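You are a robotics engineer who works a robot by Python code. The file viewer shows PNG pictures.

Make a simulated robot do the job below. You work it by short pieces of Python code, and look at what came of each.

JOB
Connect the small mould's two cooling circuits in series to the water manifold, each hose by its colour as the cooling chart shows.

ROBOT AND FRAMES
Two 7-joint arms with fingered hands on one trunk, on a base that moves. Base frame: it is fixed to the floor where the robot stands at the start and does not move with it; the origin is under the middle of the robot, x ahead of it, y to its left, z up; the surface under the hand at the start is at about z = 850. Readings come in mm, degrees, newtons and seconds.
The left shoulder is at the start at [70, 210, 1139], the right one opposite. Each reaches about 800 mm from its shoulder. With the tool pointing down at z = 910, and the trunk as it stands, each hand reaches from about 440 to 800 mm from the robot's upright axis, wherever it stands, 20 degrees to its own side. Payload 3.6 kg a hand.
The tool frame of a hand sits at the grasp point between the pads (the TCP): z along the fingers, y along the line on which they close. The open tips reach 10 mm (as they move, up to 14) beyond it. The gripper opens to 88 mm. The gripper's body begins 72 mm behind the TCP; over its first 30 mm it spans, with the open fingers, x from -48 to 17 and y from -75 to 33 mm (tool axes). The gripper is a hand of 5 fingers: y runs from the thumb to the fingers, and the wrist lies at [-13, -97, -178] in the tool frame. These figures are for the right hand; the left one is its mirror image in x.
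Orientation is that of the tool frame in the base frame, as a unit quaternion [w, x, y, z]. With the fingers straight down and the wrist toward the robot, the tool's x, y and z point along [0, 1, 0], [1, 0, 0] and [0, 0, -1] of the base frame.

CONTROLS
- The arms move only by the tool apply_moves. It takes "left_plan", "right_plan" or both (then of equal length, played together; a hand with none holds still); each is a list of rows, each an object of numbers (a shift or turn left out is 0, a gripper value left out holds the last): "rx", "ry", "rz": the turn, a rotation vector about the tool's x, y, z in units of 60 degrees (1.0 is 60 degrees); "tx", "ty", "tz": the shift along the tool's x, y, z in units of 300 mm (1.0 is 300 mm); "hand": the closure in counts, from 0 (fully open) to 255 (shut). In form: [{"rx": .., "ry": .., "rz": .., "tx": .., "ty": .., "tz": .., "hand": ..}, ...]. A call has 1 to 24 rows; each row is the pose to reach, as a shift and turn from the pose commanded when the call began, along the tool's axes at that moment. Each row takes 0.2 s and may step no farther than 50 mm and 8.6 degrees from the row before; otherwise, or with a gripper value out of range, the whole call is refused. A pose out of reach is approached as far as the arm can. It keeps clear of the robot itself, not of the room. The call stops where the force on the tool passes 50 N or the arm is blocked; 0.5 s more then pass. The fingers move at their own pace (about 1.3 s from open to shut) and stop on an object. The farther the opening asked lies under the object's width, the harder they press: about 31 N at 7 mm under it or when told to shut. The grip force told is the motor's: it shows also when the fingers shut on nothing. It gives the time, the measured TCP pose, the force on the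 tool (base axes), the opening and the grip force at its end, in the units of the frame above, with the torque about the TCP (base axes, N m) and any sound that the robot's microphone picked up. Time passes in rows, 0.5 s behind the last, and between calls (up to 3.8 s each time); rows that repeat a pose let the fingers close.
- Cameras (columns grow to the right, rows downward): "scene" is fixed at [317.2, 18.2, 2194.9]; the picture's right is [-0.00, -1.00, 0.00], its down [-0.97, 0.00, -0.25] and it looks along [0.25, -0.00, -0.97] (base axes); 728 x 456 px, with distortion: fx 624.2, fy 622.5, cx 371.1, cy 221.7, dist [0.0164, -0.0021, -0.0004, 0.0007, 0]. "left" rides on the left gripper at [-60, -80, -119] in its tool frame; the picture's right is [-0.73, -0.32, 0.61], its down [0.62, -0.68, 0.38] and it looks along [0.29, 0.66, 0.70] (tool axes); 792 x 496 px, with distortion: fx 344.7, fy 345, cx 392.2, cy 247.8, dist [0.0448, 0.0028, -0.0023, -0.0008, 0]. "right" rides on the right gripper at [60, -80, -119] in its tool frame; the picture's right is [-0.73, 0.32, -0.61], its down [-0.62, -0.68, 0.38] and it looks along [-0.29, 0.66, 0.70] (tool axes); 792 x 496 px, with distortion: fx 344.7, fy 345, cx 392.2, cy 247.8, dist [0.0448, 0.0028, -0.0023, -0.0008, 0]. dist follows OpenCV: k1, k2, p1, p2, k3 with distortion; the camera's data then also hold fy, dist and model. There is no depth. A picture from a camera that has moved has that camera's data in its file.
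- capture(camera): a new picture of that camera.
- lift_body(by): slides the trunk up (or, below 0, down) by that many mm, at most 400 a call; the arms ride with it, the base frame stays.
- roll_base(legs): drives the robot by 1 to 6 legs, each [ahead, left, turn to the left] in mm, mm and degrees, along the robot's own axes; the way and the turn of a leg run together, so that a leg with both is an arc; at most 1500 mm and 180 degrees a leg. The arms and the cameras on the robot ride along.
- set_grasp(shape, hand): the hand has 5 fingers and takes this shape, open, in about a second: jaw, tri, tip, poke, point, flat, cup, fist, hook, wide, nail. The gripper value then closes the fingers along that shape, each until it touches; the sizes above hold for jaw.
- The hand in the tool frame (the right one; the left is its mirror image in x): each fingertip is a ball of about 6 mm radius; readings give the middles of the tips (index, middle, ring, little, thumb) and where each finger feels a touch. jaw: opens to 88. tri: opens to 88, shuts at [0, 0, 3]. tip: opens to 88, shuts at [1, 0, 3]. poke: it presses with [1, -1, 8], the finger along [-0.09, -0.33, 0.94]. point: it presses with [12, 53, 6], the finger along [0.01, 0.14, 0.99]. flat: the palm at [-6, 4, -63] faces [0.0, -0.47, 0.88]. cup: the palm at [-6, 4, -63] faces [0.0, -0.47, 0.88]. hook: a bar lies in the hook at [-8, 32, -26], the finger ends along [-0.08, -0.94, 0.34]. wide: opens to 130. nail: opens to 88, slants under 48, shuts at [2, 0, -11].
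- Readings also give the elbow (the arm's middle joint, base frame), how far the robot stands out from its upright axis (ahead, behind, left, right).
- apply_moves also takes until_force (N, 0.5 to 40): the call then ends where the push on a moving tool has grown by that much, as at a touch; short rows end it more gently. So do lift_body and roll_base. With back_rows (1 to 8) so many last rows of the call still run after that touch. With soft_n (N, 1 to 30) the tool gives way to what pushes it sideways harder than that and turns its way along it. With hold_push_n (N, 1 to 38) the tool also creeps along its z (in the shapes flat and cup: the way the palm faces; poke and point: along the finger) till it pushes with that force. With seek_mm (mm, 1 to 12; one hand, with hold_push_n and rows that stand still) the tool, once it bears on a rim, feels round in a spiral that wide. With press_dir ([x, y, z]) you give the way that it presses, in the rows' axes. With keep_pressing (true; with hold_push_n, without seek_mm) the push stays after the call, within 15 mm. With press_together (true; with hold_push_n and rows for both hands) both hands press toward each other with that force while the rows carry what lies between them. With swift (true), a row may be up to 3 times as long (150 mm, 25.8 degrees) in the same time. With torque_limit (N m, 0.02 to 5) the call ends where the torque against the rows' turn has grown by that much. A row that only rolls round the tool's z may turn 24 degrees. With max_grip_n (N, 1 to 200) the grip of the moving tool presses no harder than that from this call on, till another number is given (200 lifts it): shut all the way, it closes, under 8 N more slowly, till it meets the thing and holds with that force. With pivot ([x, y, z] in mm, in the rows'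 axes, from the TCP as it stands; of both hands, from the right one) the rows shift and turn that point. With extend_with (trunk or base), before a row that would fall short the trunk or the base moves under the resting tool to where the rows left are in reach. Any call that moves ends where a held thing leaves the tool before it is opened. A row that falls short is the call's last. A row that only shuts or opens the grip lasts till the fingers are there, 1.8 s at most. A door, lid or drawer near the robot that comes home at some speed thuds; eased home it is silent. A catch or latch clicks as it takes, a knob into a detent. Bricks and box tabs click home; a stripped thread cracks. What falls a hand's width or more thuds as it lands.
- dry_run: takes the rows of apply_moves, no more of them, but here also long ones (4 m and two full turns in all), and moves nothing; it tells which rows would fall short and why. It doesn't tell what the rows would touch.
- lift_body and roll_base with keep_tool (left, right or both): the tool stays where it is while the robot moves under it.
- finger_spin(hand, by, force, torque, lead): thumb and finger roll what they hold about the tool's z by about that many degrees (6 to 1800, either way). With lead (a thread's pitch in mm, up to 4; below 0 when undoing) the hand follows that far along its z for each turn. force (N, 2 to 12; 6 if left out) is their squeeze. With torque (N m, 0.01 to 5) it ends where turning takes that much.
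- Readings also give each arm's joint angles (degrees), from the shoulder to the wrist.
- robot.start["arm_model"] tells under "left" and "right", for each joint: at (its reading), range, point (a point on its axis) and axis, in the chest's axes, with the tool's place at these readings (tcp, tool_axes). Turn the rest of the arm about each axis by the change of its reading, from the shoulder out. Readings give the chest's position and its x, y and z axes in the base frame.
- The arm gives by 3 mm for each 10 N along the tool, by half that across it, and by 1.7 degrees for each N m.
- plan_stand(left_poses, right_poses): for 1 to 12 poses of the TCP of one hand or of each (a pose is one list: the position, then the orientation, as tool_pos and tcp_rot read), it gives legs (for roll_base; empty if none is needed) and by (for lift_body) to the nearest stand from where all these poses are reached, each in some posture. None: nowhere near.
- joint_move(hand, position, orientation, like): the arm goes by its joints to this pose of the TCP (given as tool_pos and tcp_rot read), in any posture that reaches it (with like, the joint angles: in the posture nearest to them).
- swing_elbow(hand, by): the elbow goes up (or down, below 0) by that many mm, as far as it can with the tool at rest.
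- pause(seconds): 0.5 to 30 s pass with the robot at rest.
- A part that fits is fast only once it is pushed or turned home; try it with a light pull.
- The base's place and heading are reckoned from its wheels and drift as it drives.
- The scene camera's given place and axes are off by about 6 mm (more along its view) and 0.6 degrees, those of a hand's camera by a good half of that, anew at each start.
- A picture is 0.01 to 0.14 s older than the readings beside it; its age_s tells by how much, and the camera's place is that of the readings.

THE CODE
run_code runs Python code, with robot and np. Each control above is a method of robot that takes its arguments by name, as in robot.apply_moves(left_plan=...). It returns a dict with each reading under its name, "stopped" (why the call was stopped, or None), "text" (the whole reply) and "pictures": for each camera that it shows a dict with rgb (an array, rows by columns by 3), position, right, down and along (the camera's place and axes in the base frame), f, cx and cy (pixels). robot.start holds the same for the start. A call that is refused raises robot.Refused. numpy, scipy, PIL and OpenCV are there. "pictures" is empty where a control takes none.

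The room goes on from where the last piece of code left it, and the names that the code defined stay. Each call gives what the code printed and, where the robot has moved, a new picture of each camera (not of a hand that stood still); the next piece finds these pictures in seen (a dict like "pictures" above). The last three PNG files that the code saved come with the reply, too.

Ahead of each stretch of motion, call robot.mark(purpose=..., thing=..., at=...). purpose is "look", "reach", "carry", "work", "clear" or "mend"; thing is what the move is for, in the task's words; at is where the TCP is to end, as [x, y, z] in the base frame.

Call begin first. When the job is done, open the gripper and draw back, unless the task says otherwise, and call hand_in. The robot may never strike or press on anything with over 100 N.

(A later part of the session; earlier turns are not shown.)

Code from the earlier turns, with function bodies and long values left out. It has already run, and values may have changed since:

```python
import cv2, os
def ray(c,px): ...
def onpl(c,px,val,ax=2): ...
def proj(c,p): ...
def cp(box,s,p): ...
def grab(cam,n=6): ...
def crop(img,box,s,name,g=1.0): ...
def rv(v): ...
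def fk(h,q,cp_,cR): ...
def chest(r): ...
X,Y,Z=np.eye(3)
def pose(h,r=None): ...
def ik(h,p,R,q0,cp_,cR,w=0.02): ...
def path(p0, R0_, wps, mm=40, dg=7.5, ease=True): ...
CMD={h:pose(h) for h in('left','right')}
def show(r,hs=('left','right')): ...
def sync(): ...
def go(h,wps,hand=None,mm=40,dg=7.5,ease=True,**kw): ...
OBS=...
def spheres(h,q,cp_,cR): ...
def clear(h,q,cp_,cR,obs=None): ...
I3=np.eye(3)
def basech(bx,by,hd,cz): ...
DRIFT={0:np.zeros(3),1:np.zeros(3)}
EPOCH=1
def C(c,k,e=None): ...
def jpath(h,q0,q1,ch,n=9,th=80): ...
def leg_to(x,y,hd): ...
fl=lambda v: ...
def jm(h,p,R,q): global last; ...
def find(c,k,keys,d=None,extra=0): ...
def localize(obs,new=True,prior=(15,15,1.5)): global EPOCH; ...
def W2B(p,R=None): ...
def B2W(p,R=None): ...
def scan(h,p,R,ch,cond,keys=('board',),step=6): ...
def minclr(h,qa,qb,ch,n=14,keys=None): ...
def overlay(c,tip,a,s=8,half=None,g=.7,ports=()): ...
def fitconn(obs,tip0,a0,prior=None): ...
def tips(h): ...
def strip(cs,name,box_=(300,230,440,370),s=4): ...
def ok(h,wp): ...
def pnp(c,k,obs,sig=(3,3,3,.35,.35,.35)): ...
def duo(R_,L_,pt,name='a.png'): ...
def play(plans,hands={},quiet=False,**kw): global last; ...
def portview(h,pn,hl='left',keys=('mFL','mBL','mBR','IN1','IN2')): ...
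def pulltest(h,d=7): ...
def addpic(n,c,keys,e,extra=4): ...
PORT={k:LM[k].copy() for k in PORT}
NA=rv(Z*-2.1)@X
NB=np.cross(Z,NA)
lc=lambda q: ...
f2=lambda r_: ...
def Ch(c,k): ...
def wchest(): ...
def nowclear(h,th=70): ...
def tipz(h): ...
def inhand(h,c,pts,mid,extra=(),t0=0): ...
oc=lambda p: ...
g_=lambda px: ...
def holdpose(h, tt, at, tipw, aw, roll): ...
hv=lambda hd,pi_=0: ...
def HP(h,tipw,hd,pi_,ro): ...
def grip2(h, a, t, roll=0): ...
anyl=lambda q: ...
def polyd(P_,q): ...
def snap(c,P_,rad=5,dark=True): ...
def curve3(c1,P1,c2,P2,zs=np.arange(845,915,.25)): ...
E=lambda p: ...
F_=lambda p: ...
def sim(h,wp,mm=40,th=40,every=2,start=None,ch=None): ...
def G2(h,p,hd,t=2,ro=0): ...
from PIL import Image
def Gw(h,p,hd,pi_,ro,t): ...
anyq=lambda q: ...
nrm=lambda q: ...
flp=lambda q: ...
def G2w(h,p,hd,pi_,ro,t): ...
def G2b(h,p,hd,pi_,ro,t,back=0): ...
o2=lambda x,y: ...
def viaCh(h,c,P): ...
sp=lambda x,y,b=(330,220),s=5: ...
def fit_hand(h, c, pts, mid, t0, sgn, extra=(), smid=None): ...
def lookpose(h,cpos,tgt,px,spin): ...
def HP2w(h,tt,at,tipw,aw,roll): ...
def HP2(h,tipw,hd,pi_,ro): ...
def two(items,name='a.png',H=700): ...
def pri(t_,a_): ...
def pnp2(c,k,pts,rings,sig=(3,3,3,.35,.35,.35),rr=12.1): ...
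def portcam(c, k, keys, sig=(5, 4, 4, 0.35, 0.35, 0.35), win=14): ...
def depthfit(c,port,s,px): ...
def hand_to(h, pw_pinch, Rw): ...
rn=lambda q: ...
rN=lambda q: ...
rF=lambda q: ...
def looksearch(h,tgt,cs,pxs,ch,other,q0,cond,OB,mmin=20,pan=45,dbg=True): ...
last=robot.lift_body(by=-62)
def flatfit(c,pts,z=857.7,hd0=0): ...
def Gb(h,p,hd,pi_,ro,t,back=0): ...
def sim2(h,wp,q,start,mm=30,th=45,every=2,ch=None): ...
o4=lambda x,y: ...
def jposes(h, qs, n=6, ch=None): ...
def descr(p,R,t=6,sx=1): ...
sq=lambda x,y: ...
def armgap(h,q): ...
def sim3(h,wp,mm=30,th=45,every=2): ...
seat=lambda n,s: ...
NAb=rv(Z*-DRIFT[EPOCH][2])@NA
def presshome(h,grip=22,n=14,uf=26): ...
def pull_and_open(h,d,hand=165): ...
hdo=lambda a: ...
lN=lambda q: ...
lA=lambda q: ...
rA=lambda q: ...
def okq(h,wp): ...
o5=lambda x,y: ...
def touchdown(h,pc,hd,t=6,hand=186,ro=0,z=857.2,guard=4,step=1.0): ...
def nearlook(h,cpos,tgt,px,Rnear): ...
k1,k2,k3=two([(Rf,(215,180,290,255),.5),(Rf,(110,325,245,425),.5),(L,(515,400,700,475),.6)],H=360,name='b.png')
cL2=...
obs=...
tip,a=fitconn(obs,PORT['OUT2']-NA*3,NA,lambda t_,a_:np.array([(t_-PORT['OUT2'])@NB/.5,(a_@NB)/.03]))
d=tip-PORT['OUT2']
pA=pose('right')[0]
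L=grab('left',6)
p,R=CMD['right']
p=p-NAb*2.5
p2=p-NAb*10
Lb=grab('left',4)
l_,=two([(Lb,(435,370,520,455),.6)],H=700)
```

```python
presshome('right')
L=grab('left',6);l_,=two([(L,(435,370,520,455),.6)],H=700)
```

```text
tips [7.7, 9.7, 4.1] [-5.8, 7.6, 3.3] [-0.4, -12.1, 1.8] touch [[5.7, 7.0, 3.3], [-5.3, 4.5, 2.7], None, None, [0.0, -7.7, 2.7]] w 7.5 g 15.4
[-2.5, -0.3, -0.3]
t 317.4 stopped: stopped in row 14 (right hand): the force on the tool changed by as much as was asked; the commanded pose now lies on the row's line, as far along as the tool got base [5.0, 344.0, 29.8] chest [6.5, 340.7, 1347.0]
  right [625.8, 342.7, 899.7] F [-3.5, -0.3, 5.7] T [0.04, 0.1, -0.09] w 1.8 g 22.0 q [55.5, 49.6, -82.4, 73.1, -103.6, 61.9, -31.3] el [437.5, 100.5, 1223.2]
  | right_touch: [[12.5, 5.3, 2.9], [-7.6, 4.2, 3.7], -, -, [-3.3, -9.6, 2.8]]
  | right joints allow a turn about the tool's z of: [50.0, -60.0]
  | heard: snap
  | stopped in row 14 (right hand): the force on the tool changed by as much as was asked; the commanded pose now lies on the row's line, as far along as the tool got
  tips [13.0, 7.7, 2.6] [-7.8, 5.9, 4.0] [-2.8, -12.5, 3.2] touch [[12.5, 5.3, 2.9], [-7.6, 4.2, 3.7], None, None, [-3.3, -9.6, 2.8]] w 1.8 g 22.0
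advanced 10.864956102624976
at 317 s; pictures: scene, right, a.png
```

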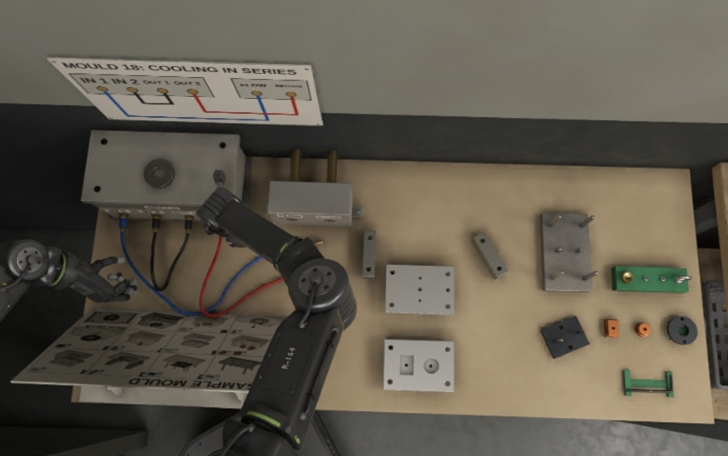

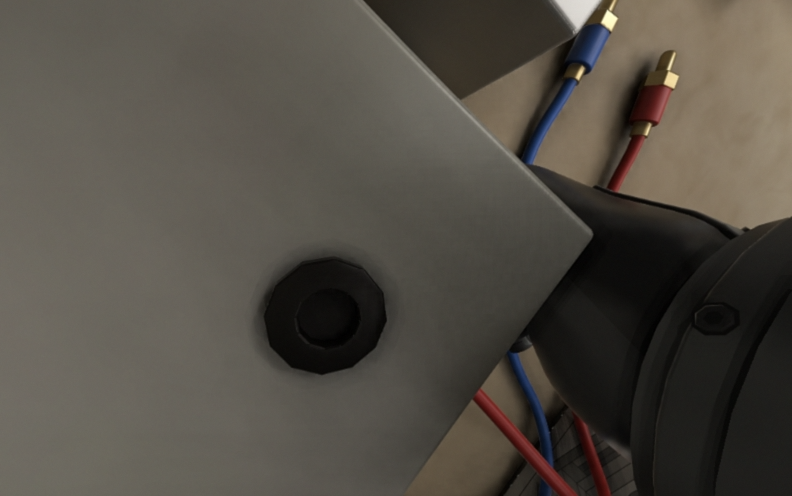

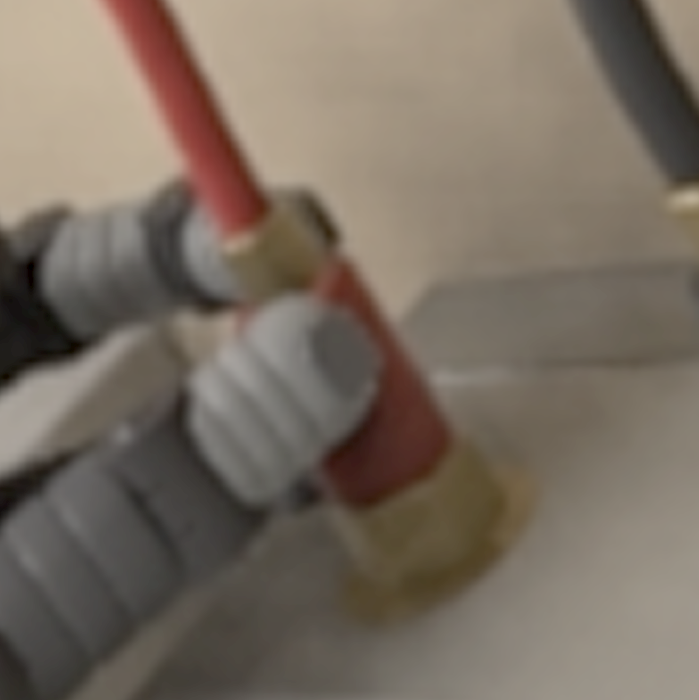

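```python
La=pull_and_open('right',6.5)
p,R=CMD['right'];wp=[(p-R[:,2]*35-NAb*6,R),(p+[-35,-90,140],R)]
sim3('right',wp)
if ok('right',wp): go('right',wp,mm=28,quiet=True);show(last,['right'])
Lb=grab('left',4);two([(La,(435,370,520,455),.6),(Lb,(435,370,520,455),.6)],H=600)
```

```text
pull [8.37, 1.31, 3.27] [623.4 342.7 900.5] None
  tips [13.0, 7.7, 2.6] [-6.3, 6.1, 3.7] [-0.8, -13.1, 3.2] touch [[13.2, 4.9, 2.8], [-7.2, 3.1, 4.5], None, None, [-0.8, -9.3, 3.1]] w 1.7 g 22.1
  tips [7.0, 22.2, 4.1] [-6.6, 21.9, 3.4] [-0.1, -23.9, 3.2] touch None w 30.8 g 0.0
[620. 334. 911.] [  56.   52.  -82.   77. -104.   63.  -31.] 0 {'mould': (14, 'hand'), 'mani': (33, 'hand')} (183, 'wrist', 'hand')
[609. 302. 957.] [  58.   62.  -81.   88. -102.   66.  -29.] 0 {'mould': (28, 'hand'), 'mani': (41, 'hand')} (206, 'hand', 'hand')
[ 597.  274. 1005.] [  60.   70.  -79.   98. -100.   70.  -28.] 0 {} (227, 'hand', 'hand')
[ 588.  253. 1040.] [ 62.  76. -77. 103. -97.  74. -29.] 0 {} (248, 'hand', 'hand')
t 321.8 stopped: None base [4.6, 343.9, 29.8] chest [9.5, 340.5, 1348.1]
  right [589.4, 252.7, 1039.2] F [0.8, -0.7, 0.6] T [0.01, 0.03, 0.01] w 30.5 g 0.1 q [61.2, 76.6, -76.5, 104.1, -97.9, 73.5, -28.3] el [393.1, -15.2, 1305.0]
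  | right joints allow a turn about the tool's z of: [90.0, -80.0]
at 322 s; pictures: scene, right, a.png
```

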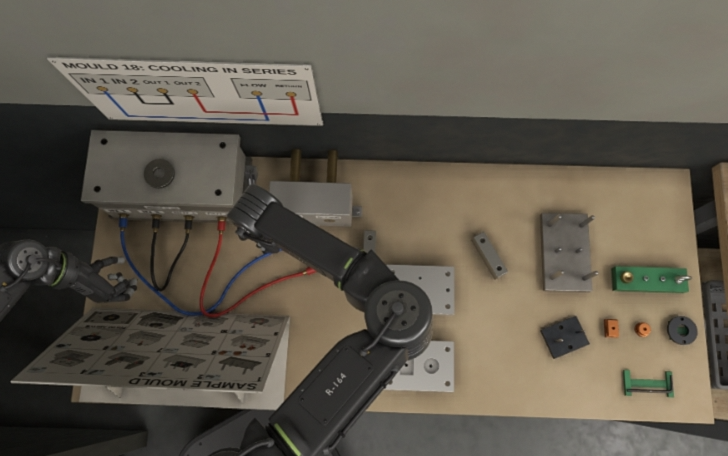

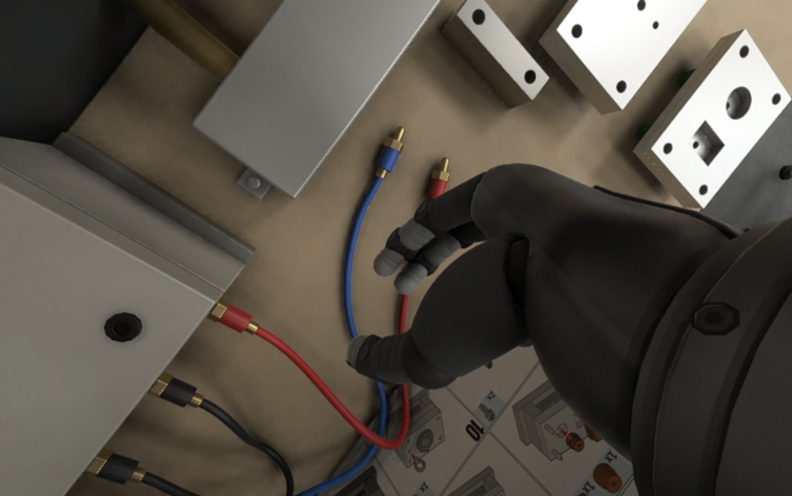

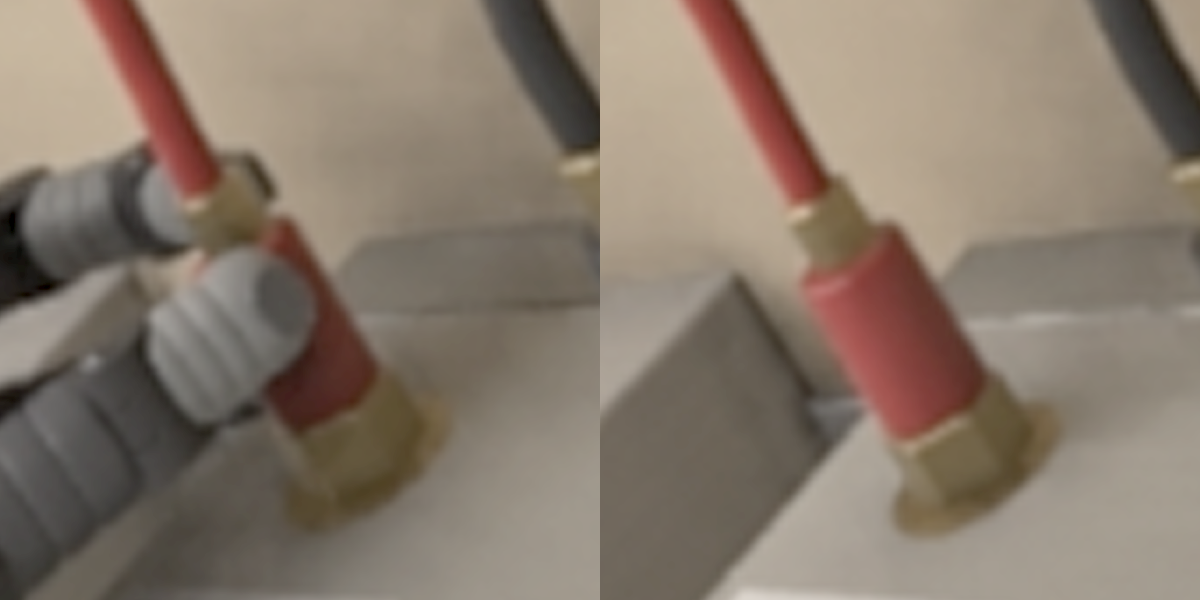

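```python
Rf=grab('right',6);S=grab('scene',6)
r_,=two([(Rf,(360,115,470,215),.6)],H=700)
BASE2=(9.5,100,-15,1350);ch2=basech(*BASE2)
qs=[scan('left',*Gw('left',p_,hd_,0,ro,6),ch2,lambda q:lN(q) and q[6]>0,('board',),6) for p_,hd_,ro in[((590,153,858),-79,0),((548,150,858),-68,0),(PORT['FLOW']-NA*20,-2,25),(PORT['FLOW']-NA*70,-2,25),(PORT['RET']-NA*20,-2,25),(PORT['RET']-NA*70,-2,25)]]
for r in qs: print(f2(r))
oth=[spheres('left',r[3],*ch2) for r in qs];oth=(np.vstack([o[0] for o in oth]),np.concatenate([o[1] for o in oth]))
OB3=dict(OBS);OB3['sp']=(np.array([575,20,868.]),np.array([50,18,18.]),I3)
res=looksearch('right',np.array([630,145,899.]),[(x,y,z) for x in(500,560) for y in(-130,-190) for z in(1040,1090)],[(310,420),(180,350),(150,200),(230,120)],ch2,oth,np.array(last['right_joint angles']),lambda q:q[2]<0 and q[0]>0,OB3)
sn=set()
for r in res:
    if r[5] in sn: continue
    sn.add(r[5]);print(r[:10])
```

```text
m25 c78 [70, 32, -122, 82, 24, -51, 123]
m18 c52 [73, 29, -128, 89, 28, -63, 139]
m22 c131 [78, 29, -122, 64, 84, -59, 150]
m12 c104 [72, 37, -111, 81, 69, -66, 160]
m20 c124 [77, 16, -122, 55, 88, -61, 152]
m9 c101 [69, 26, -105, 73, 68, -72, 163]
[ 568 5189 3593 3579    0]
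(34, 48, 48, 157, 824, (500, -190, 1090), (180, 350), 345, array([ 59.,  42., -89.,  91., -87.,  40., -48.]), array([482.3, -83.1, 978.5]))
(38, 25, 25, 137, 824, (500, -190, 1040), (180, 350), 0, array([ 53.,  39., -85.,  84., -74.,  42., -50.]), array([477. , -61.3, 955.9]))
(39, 66, 66, 94, 824, (500, -130, 1090), (150, 200), 330, array([ 62.,  37., -93.,  90., -68.,  41., -63.]), array([ 455.6,  -10. , 1001.7]))
(44, 74, 74, 59, 795, (500, -130, 1040), (150, 200), 0, array([ 45.,  32., -73.,  84., -62.,  48., -50.]), array([ 467.5,   18.6, 1008.1]))
(44, 56, 56, 156, 824, (560, -190, 1090), (180, 350), 0, array([  72.,   32., -104.,   73.,  -59.,   47.,  -66.]), array([518.4, -84.2, 984. ]))
(49, 51, 54, 102, 824, (560, -130, 1090), (180, 350), 0, array([ 66.,  27., -93.,  77., -81.,  51., -44.]), array([520. , -30.4, 977.5]))
(49, 36, 36, 134, 824, (560, -190, 1040), (180, 350), 15, array([ 65.,  28., -98.,  64., -50.,  54., -65.]), array([512.3, -63.6, 963.1]))
(53, 32, 33, 77, 824, (560, -130, 1040), (180, 350), 15, array([ 60.,  23., -89.,  68., -69.,  53., -45.]), array([516. ,  -6.3, 956.9]))
at 322 s; pictures: a.png
```

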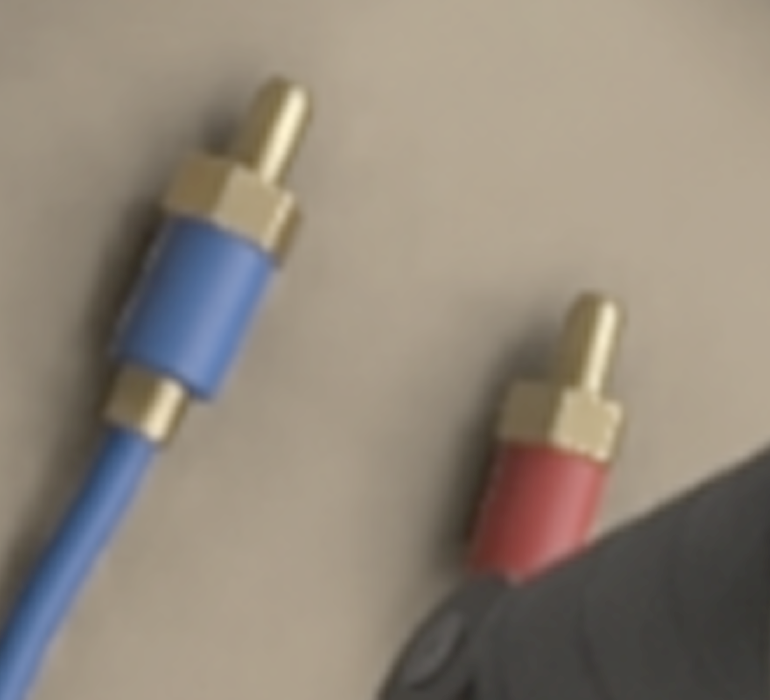

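```python
P6=[((590,153,858),-79,0),((548,150,858),-68,0),(PORT['FLOW']-NA*20,-2,30),(PORT['FLOW']-NA*70,-2,30),(PORT['RET']-NA*20,-2,30),(PORT['RET']-NA*70,-2,30)]
for b in[(9.5,40,-8,1370),(9.5,0,-5,1370),(9.5,0,-10,1390),(-20,40,-10,1370),(-20,60,-15,1370),(9.5,60,-10,1400)]:
    ch=basech(*b)
    for nm,cd in(('N',lambda q:lN(q) and q[6]>0),('F',lambda q:q[2]<0 and q[0]>0 and q[5]>0 and q[4]<0)):
        qs=[scan('left',*Gw('left',p_,hd_,0,ro,6),ch,cd,('board',),8) for p_,hd_,ro in P6]
        print(b,nm,[None if r is None else (round(r[1]),r[2]) for r in qs])
```

```text
(9.5, 40, -8, 1370) N [(21, 75), (22, 52), (26, 125), (24, 102), (24, 125), (18, 101)]
(9.5, 40, -8, 1370) F [(8, 78), (9, 52), (26, 125), (25, 102), (24, 125), (23, 109)]
(9.5, 0, -5, 1370) N [(23, 64), (15, 52), (28, 113), (27, 102), (25, 119), (22, 106)]
(9.5, 0, -5, 1370) F [(7, 76), (7, 52), (28, 113), (27, 102), (25, 119), (24, 109)]
(9.5, 0, -10, 1390) N [(25, 73), (25, 52), (30, 127), (26, 102), (26, 124), (21, 103)]
(9.5, 0, -10, 1390) F [(2, 78), (4, 52), (30, 127), (26, 102), (26, 124), (25, 109)]
(-20, 40, -10, 1370) N [(17, 69), (18, 52), (26, 102), (27, 102), (24, 100), (23, 108)]
(-20, 40, -10, 1370) F [(12, 69), (11, 52), (26, 102), (27, 102), (24, 100), (26, 108)]
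(-20, 60, -15, 1370) N [(25, 71), (25, 52), (28, 118), (24, 101), (26, 118), (18, 109)]
(-20, 60, -15, 1370) F [(10, 78), (10, 52), (28, 118), (28, 102), (26, 118), (26, 109)]
(9.5, 60, -10, 1400) N [(24, 77), (25, 52), (29, 129), (23, 102), (27, 126), (19, 107)]
(9.5, 60, -10, 1400) F [(8, 78), (9, 52), (29, 129), (26, 102), (27, 126), (25, 109)]
at 322 s; pictures: none, as the robot has not moved
```

```python
BASE2=(2,20,-10,1385);ch2=basech(*BASE2)
VR=lookpose('right',np.array([520,-190,1065.]),np.array([630,145,899.]),(180,350),352);print(VR[0])
wr=W2B(*VR);sim3('right',[wr],mm=40,th=50);print(okq('right',[wr]))
qr=np.array(last['right_joint angles']);ql=np.array(last['left_joint angles']);pl=B2W(*CMD['left'])
for pp,RR in path(*CMD['right'],[wr],mm=30): qr,e=ik('right',pp,RR,qr,*chest(last))
for t in np.linspace(0,1,7):
    ch=basech(5.3+(2-5.3)*t,337.5-317.5*t,29.3-39.3*t,1348);ql,e=ik('left',*pl,ql,*ch);qr,e2=ik('right',*VR,qr,*ch)
    print(round(t,2),ql.round(0),round(e),{k:v for k,v in clear('left',ql,*ch).items() if v[0]<70},'| R',qr.round(0),round(e2),{k:v for k,v in clear('right',qr,*ch).items() if v[0]<60})
```

```text
[494.6 -75.6 962.9]
[ 583.  235. 1036.] [ 60.  80. -77. 105. -96.  69. -30.] 0 {} (262, 'hand', 'hand')
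[ 563.  164. 1019.] [ 54.  93. -83. 106. -85.  51. -43.] 0 {} (302, 'upper', 'upper')
[ 543.   94. 1002.] [ 54. 101. -95. 101. -63.  38. -69.] 0 {} (302, 'upper', 'upper')
[523.  23. 984.] [  66.  104. -116.   89.  -33.   39. -102.] 0 {} (302, 'upper', 'upper')
[503. -47. 967.] [  83.  102. -143.   70.   -7.   52. -128.] 0 {'plate1': (37, 'hand')} (302, 'upper', 'upper')
(True, 'every row is in reach')
0.0 [  78.   -3. -110.   46.  -45.   66.    6.] 0 {} | R [  71.   94. -146.   62.   16.   60. -141.] 0 {'plate1': (31, 'hand')}
0.17 [  80.   13. -110.   56.  -45.   64.    4.] 0 {} | R [  75.   94. -133.   77.   -7.   45. -124.] 0 {'plate1': (31, 'hand')}
0.33 [  81.   28. -111.   61.  -44.   65.    1.] 0 {} | R [  80.   87. -131.   87.  -18.   36. -111.] 0 {'plate1': (31, 'hand')}
0.5 [  81.   42. -111.   63.  -44.   67.   -4.] 0 {} | R [  85.   74. -134.   92.  -23.   27. -100.] 0 {'plate1': (31, 'hand')}
0.67 [  80.   54. -111.   62.  -42.   71.  -11.] 0 {} | R [  87.   59. -136.   94.  -23.   20.  -93.] 0 {'plate1': (31, 'hand')}
0.83 [  78.   64. -111.   56.  -40.   76.  -20.] 0 {} | R [  87.   42. -136.   92.  -21.   14.  -87.] 0 {'plate1': (31, 'hand')}
1.0 [  87.   66. -141.   43.  -17.   80.  -37.] 0 {} | R [  87.   25. -136.   88.  -19.   12.  -82.] 0 {'plate1': (31, 'hand')}
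at 322 s; pictures: scene
```

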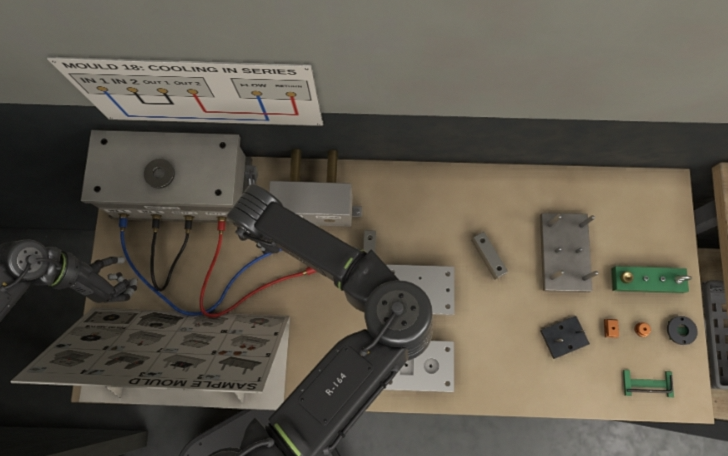

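```python
robot.mark(purpose='look',thing='FLOW and RETURN ports, side view for the plug-ins',at=fl(wr[0]))
go('right',[wr],mm=35,quiet=True);show(last,['right'])
robot.mark(purpose='reach',thing='blue hose, free coupling',at=fl(W2B(np.array([590,153,900.]))))
if not last['stopped']:
    last=robot.roll_base(legs=[leg_to(4,185,10)],keep_tool='both');show(last);nowclear('left',70)
    sync();pl=B2W(*pose('left'));ql=np.array(last['left_joint angles'])
    for t in(0,.33,.66,1):
        ch=basech(5,179-159*t,9.7-19.7*t,last['chest position'][2]);print(fk('left',ql,*ch)[2].round(0),{k:v for k,v in clear('left',ql,*ch).items() if v[0]<80})
```

```text
t 324.6 stopped: None base [4.6, 343.9, 29.8] chest [7.4, 340.5, 1349.5]
  right [497.7, -65.5, 961.0] F [0.2, -0.2, -0.5] T [0.01, 0.01, 0.01] w 30.5 g 0.0 q [73.2, 95.4, -147.5, 62.9, 14.5, 58.5, -140.6] el [304.3, -82.5, 1328.4]
  | right joints allow a turn about the tool's z of: [20.0, -20.0]
t 328.5 stopped: None base [2.2, 178.4, 9.7] chest [7.9, 182.1, 1353.4]
  left [515.1, 495.3, 998.2] F [0.4, 0.5, -0.2] T [0.03, 0.01, 0.03] w 33.7 g 0.1 q [79.8, 42.9, -109.1, 63.8, -45.4, 67.4, -4.8] el [242.4, 624.9, 1301.4]
  right [494.7, -69.9, 961.9] F [-0.5, 0.1, 0.9] T [0.01, -0.05, -0.02] w 30.5 g 0.1 q [74.8, 75.7, -122.1, 92.6, -30.1, 26.8, -95.6] el [245.5, -284.7, 1315.1]
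  clearance {}
[ 515.  495. 1002.] {'board': (69, 'hand')}
[ 547.  383. 1002.] {}
[ 573.  267. 1002.] {'mould': (67, 'hand')}
[ 592.  146. 1002.] {'mould': (64, 'cam')}
at 329 s; pictures: scene, right, left
```

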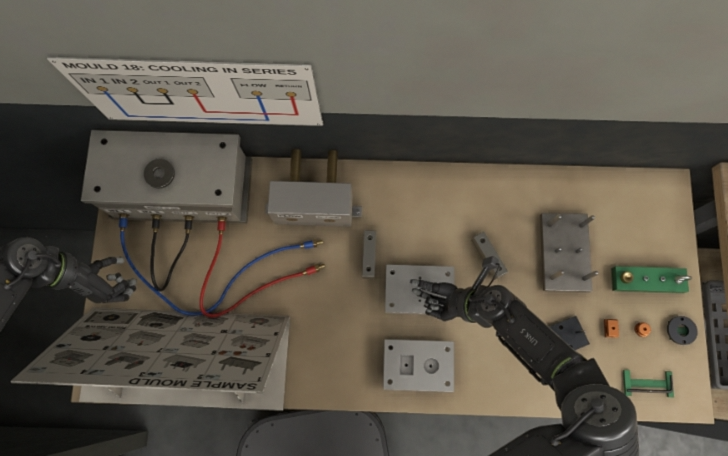

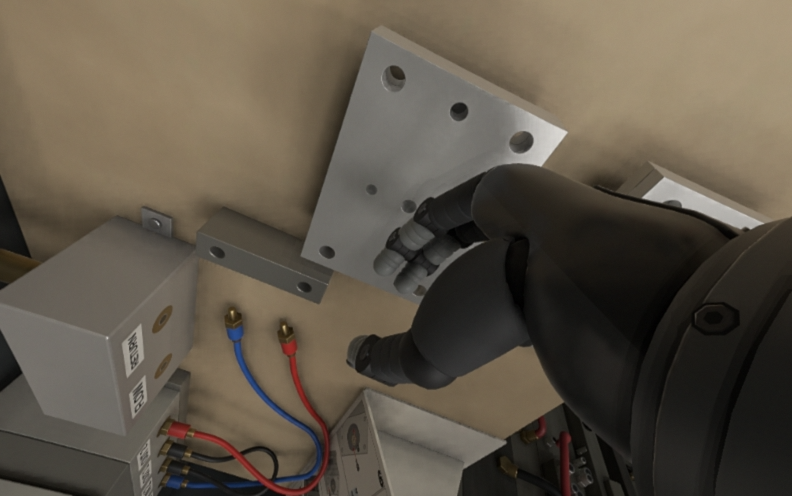

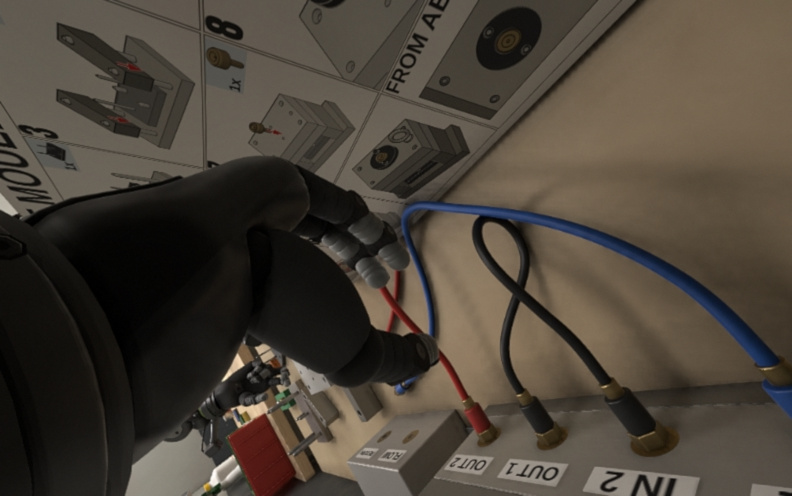

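```python
last=robot.roll_base(legs=[leg_to(2,26,-10)],keep_tool='right');show(last);sync();nowclear('left',70);nowclear('right',50)
L=grab('left',4);Rf=grab('right',4)
oR=find(Rf,'R',('FLOW','RET','sp1','sp2','p1','p2','p4'),extra=6);oL=find(L,'L',('FLOW','RET','sp1','sp2','p1','p3'),extra=6)
print([(o[0],o[3].round(0).tolist()) for o in oR+oL])
```

```text
t 332.4 stopped: None base [4.2, 24.6, -10.8] chest [7.2, 27.3, 1351.5]
  left [591.5, 145.3, 998.3] F [-0.2, 1.2, 0.3] T [0.01, -0.01, -0.04] w 33.7 g 0.0 q [80.1, 43.2, -109.2, 64.3, -45.5, 67.3, -4.6] el [379.4, 362.7, 1301.0]
  right [494.1, -76.2, 962.2] F [0.8, -0.7, -0.1] T [-0.01, -0.01, -0.01] w 30.5 g 0.1 q [84.0, 27.6, -131.5, 88.1, -36.8, 12.6, -67.7] el [282.6, -365.8, 1303.1]
  clearance {'mould': (66, 'cam')}
  clearance {'plate1': (31, 'hand')}
[('FLOW', [164.0, 365.0]), ('RET', [163.0, 318.0]), ('sp1', [218.0, 251.0]), ('sp2', [305.0, 285.0]), ('p1', [329.0, 251.0]), ('p4', [524.0, 140.0]), ('FLOW', [649.0, 228.0]), ('sp1', [475.0, 345.0]), ('sp2', [420.0, 291.0]), ('p1', [398.0, 319.0])]
at 332 s; pictures: scene, right, left
```

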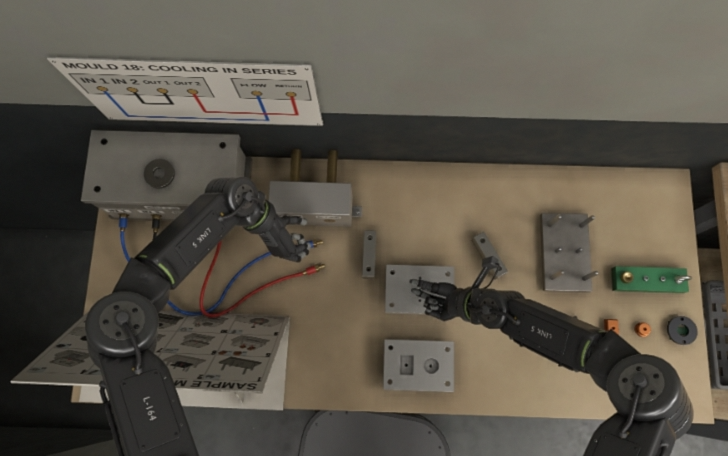

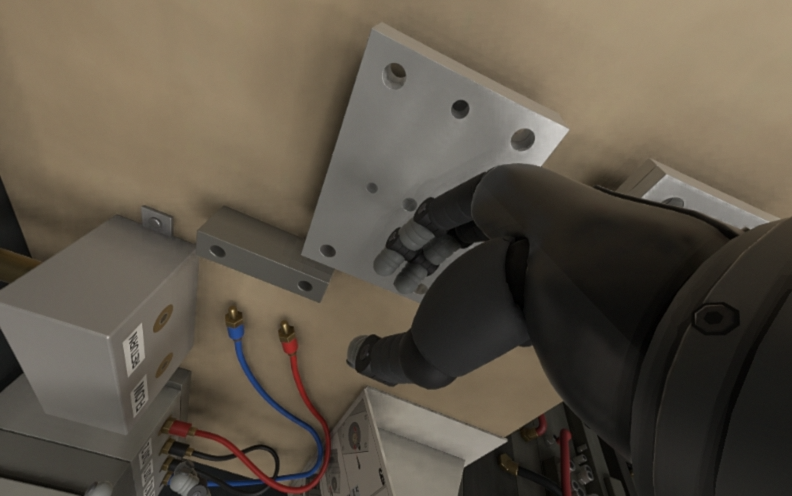

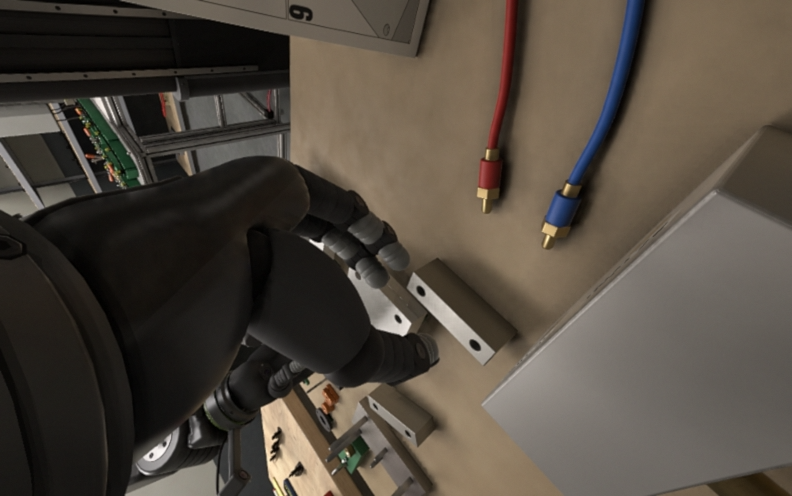

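```python
localize(oR+[o for o in oL if o[0]!='FLOW'])
NAb=rv(Z*-DRIFT[EPOCH][2])@NA
l_,=two([(L,(465,135,600,255),.7)],H=720)
ch=wchest();q0=np.array(last['left_joint angles'])
hov=Gb('left',(590,153,857.2),-79,0,0,6,95)
r=scan('left',*B2W(*hov),ch,lambda q:lN(q) and q[6]>0,('board',),4);print(f2(r));jpath('left',q0,r[3],ch,11,60)
```

```text
drift [-0.09, -0.08, 0.53] {'FLOW': 0.5, 'RET': 0.4, 'sp1': 0.5, 'sp2': 1.1, 'p1': 0.9, 'p4': 4.3}
m28 c105 [79, 47, -117, 97, 30, -53, 107]
   [ 590.  152. 1000.] [ 378.  368. 1299.] {}
   [ 606.  123. 1005.] [ 377.  370. 1299.] {}
   [ 621.  101. 1011.] [ 375.  372. 1298.] {}
   [ 634.   88. 1016.] [ 374.  373. 1298.] {}
   [ 644.   83. 1017.] [ 373.  375. 1297.] {}
   [ 650.   84. 1015.] [ 372.  377. 1297.] {}
   [ 651.   91. 1008.] [ 371.  378. 1296.] {}
   [647. 103. 997.] [ 370.  380. 1296.] {}
   [635. 120. 984.] [ 369.  382. 1295.] {'mani': (55, 'hand')}
   [615. 140. 969.] [ 368.  384. 1295.] {'mani': (37, 'hand')}
   [588. 163. 955.] [ 366.  385. 1294.] {'mani': (35, 'hand')}
at 332 s; pictures: a.png
```

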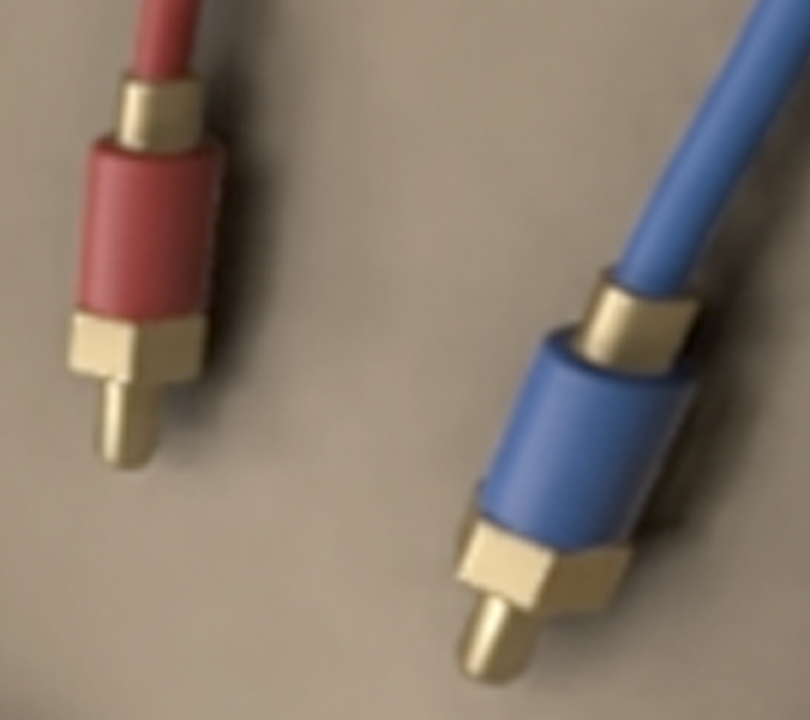

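```python
cL=C(L,'L')
tB,aB=flatfit(cL,[(0,l_(488,672)),(18,l_(545,560)),(42,l_(622,356)),(50,l_(655,283))],hd0=-79)
tR,aR=flatfit(cL,[(0,l_(125,464)),(18,l_(138,345)),(42,l_(157,147)),(50,l_(163,78))],hd0=-68)
pB_,pR_=tB-aB*31,tR-aR*31;print(pB_,pR_)
hov=Gb('left',(pB_[0]-9,pB_[1]-2,857.2),hdo(aB),0,0,6,90)
r=scan('left',*B2W(*hov),ch,lambda q:lN(q) and q[6]>0,('board',),4);print(f2(r),minclr('left',q0,r[3],ch,20))
robot.mark(purpose='reach',thing='blue hose, free coupling',at=fl(hov[0]-Z*90))
jm('left',hov[0],hov[1],r[3]);tips('left');nowclear('left',50)
L3=grab('left',6);S=grab('scene',6);Rf=grab('right',6)
Image.fromarray(overlay(Ch(L3,'L'),tB,aB,half=70)).save('a.png')
crop(Rf['rgb'],(80,220,400,496),3,'r.png',.7)
```

```text
tip [606.7 121.4 858. ] heading -79.3 pitch 0.3 res [ 0.5  2.6 -0.8 -4.5  0.9  0.3 -0.5  1.5  0.2  0.2]
tip [554.8 115.6 857.8] heading -70.0 pitch -0.1 res [ 0.1  1.7 -0.1 -3.1 -0.1  0.4  0.2  1.   0.2 -0. ]
[600.9 151.9 857.9] [544.1 144.8 857.8]
m26 c112 [82, 44, -121, 96, 30, -51, 110] (27, 'mani', 'hand', np.float64(0.95))
t 335.1 stopped: None base [4.2, 24.7, -10.8] chest [8.5, 26.0, 1351.4]
  left [590.5, 155.2, 950.6] F [-1.4, 0.9, 0.1] T [-0.01, -0.06, 0.0] w 33.7 g 0.0 q [78.0, 46.5, -115.7, 96.7, 29.6, -52.4, 106.8] el [364.3, 379.6, 1289.4]
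  tips [-7.2, 21.4, 3.5] [7.4, 22.0, 2.9] [-0.6, -22.3, 2.3] touch None w 33.7 g 0.0
  clearance {'mani': (32, 'hand')}
at 335 s; pictures: scene, left, a.png, r.png
```

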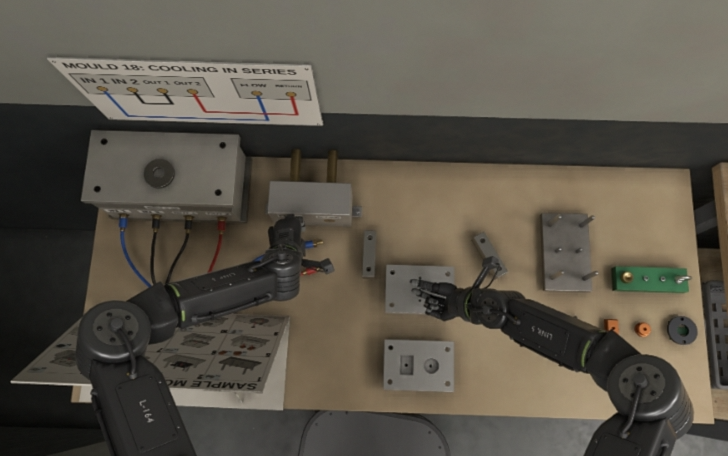

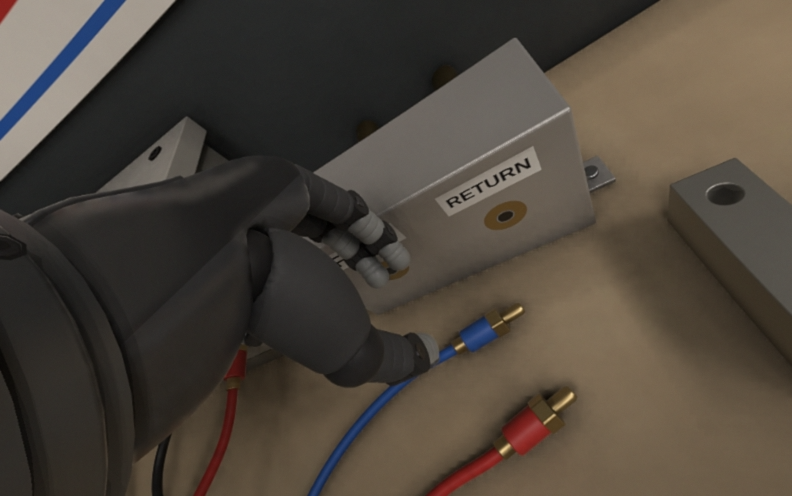

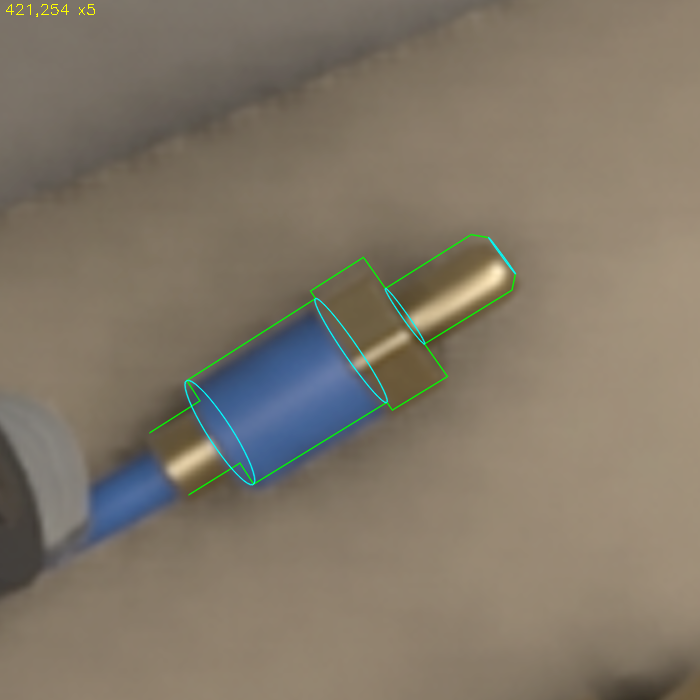

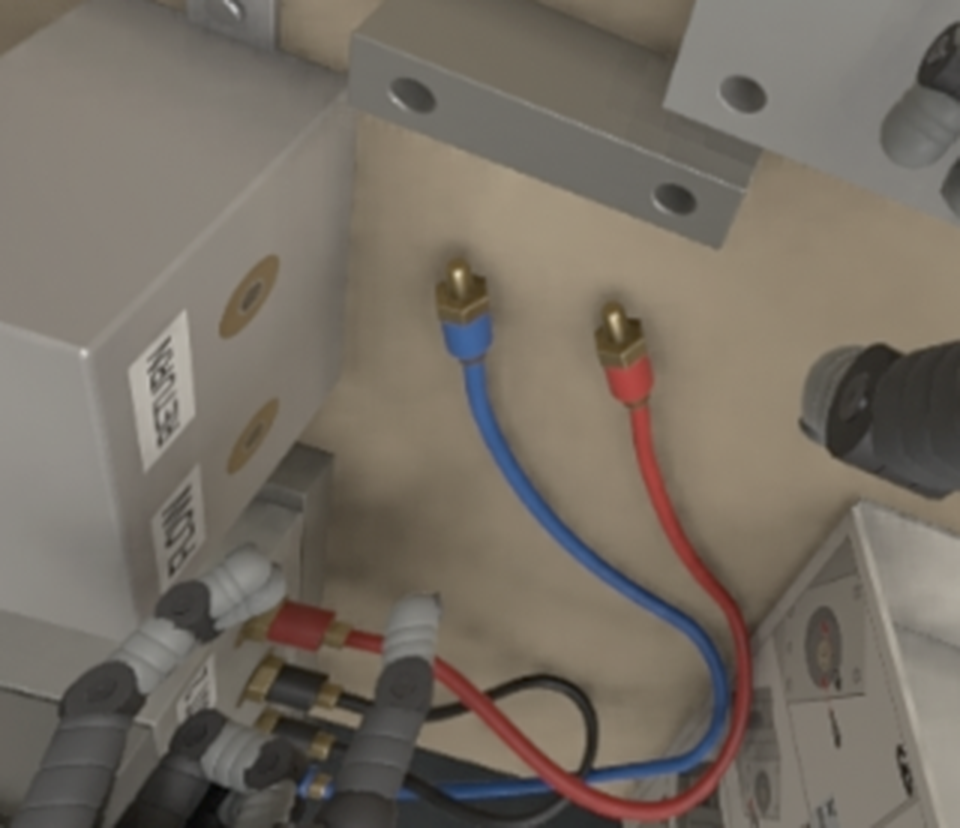

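```python
cR=pnp(Rf,'R',find(Rf,'R',('FLOW','RET','sp1','sp2'),extra=6));pw,Rw=B2W(*pose('left'))
def intool(px,x):
    o,d=ray(cR,np.array(px));o=Rw.T@(o-pw);d=Rw.T@d;return o+d*(x-o[0])/d[0]
b=(80,220,400,496)
for nm,p,x in[('tip',(255,578),-7),('DIP',(182,605),-7),('PIP',(95,692),-7),('PIP out',(64,680),-7),('prox out',(25,760),-7),('prox out2',(0,815),-7),('thumb',(415,622),0),('thumb IP out',(432,690),0)]: print(nm,intool(cp(b,3,p),x))
o5=lambda x,y:np.array([421+x/5,254+y/5])
tB,aB=flatfit(Ch(L3,'L'),[(0,o5(503,259)),(14,o5(406,320)),(22,o5(352,355)),(42,o5(222,437)),(50,o5(168,468))],hd0=-79);pB_=tB-aB*31;print(pB_)
print('manifold face near',onpl(Ch(L3,'L'),(421+100/5,254+172/5),849.8),onpl(Ch(L3,'L'),(421+450/5,254+20/5),849.8))
```

```text
R shift [0.15, -0.46, -0.21, 0.05, 0.03, -0.23] {'FLOW': 0.1, 'RET': 0.2, 'sp1': 0.1, 'sp2': 0.0}
tip [-7.  22.1  4.9]
DIP [-7.  35.3 -4.7]
PIP [ -7.   41.3 -26.3]
PIP out [ -7.   49.9 -25.2]
prox out [ -7.   45.8 -41.4]
prox out2 [ -7.   42.8 -51.6]
thumb [  0.  -21.5   4.4]
thumb IP out [  0.  -34.4 -10.1]
tip [606.3 121.5 857.6] heading -78.9 pitch -0.2 res [ 0.1  0.3 -0.   0.1 -0.1 -0.5 -0.7 -0.2  0.8  0.3  0.1 -0.1]
[600.3 151.9 857.8]
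manifold face near [645.4 170.7 849.8] [644.4 115.6 849.8]
at 335 s; pictures: none, as the robot has not moved
```

```python
hdB=hdo(aB);off=np.cross(aB,Z);print(off)
pcs=pB_+off*13
g=Gb('left',[pcs[0],pcs[1],857.2],hdB,0,0,6)
go('left',[(g[0]+Z*68,g[1])],hand=132,mm=12,quiet=True);play({'left':[CMD['left']]},{'left':132},quiet=True);tips('left')
Rf=grab('right',6);cR=pnp(Rf,'R',find(Rf,'R',('RET','sp1','sp2'),extra=6));pw,Rw=B2W(*pose('left'))
im=np.ascontiguousarray(cv2.resize((255*(Rf['rgb'][330:496,80:280]/255.)**.7).astype(np.uint8),None,fx=5,fy=5,interpolation=cv2.INTER_CUBIC))
for yy,col in((144,(255,0,255)),(159,(0,255,255))):
    f0=PORT['FLOW']+NB*(yy-184.6);P=(proj(cR,np.array([[f0[0],f0[1],z] for z in range(850,1001,10)]))-[80,330]+.5)*5;cv2.polylines(im,[P.astype(np.int32)],False,col,1,cv2.LINE_AA)
Image.fromarray(im).save('r.png')
```

```text
[-1.  -0.2  0. ]
  tips [-7.3, 26.7, 2.9] [7.0, 27.4, 2.7] [-0.1, -27.7, 2.2] touch None w 41.4 g 0.0
R shift [-0.09, -0.36, -0.38, 0.06, 0.02, -0.3] {'RET': 0.1, 'sp1': 0.1, 'sp2': 0.0}
at 337 s; pictures: scene, left, r.png
```

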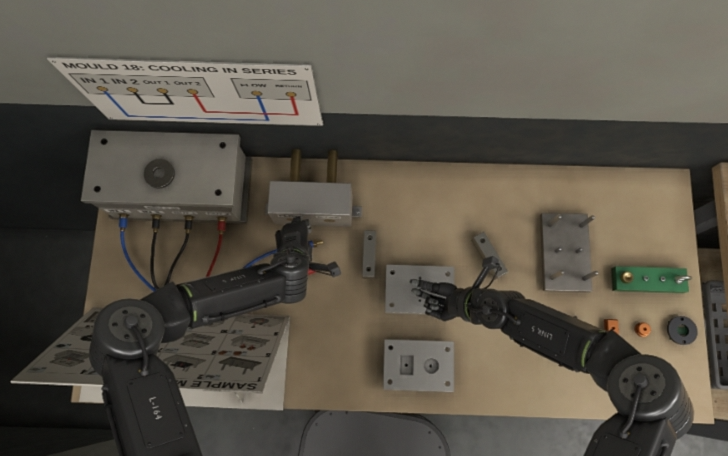

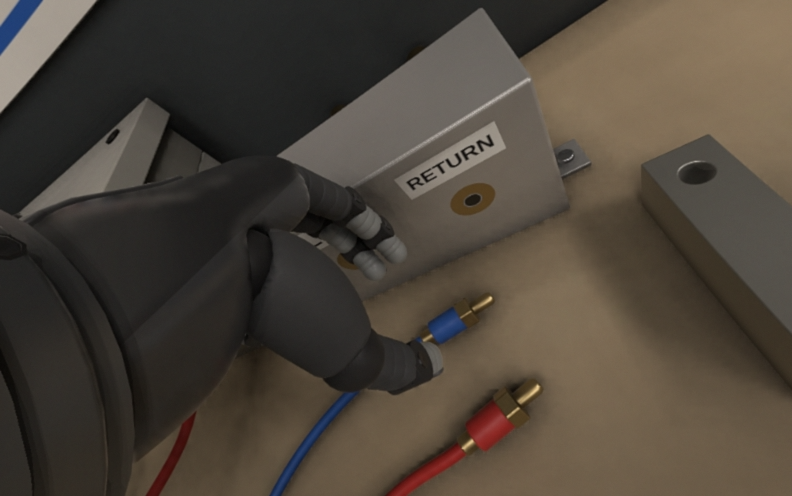

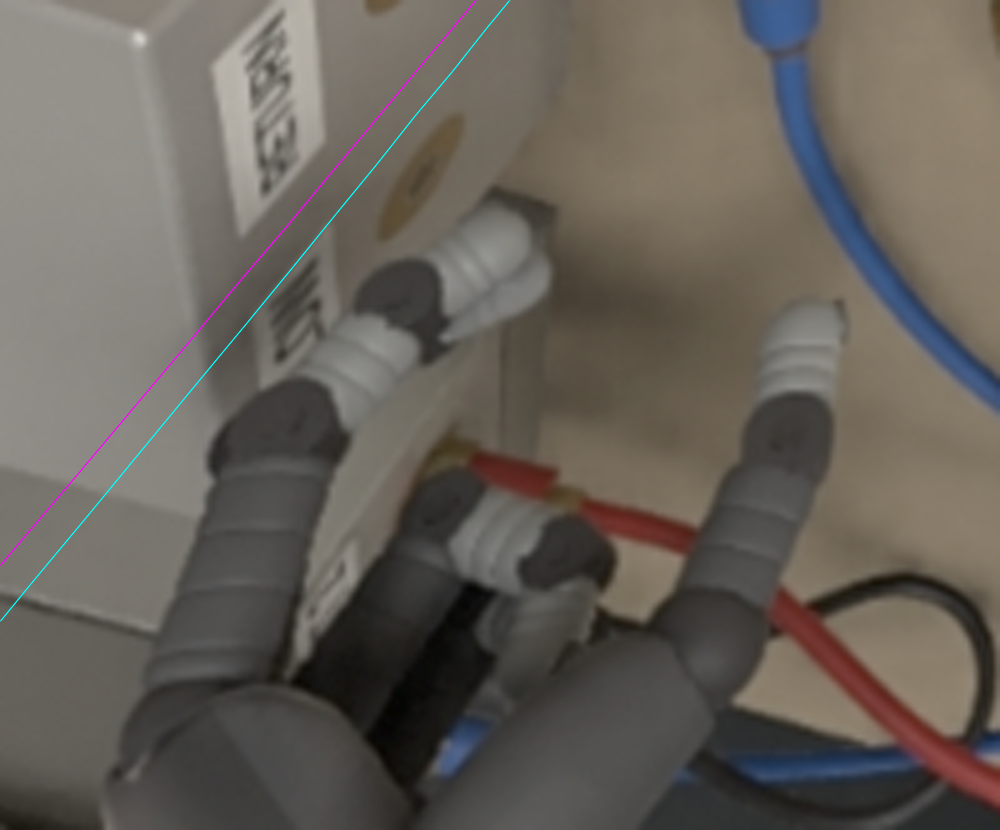

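```python
touchdown('left',pcs-off*1,hdB,hand=132,guard=16)
L5=grab('left',4);strip([L5],'a.png',(340,220,520,400),4)
```

```text
tip heights [874.1 872.8 874. ] F [-0.5, -0.3, -0.5]
stopped in row 12 (left hand): the force on the tool changed by as much as was asked; the commanded pose now lies on the row's line, as far along as the tool got
  tip heights [859.5 858.2 859.4] F [-0.1, 0.6, 1.0]
  tips [-7.3, 26.7, 2.9] [7.0, 27.4, 2.7] [-0.1, -27.7, 2.2] touch None w 41.3 g 0.0
cmd [590.8 145.  861.6] is [590.8 145.  861.6]
at 341 s; pictures: scene, left, a.png
```

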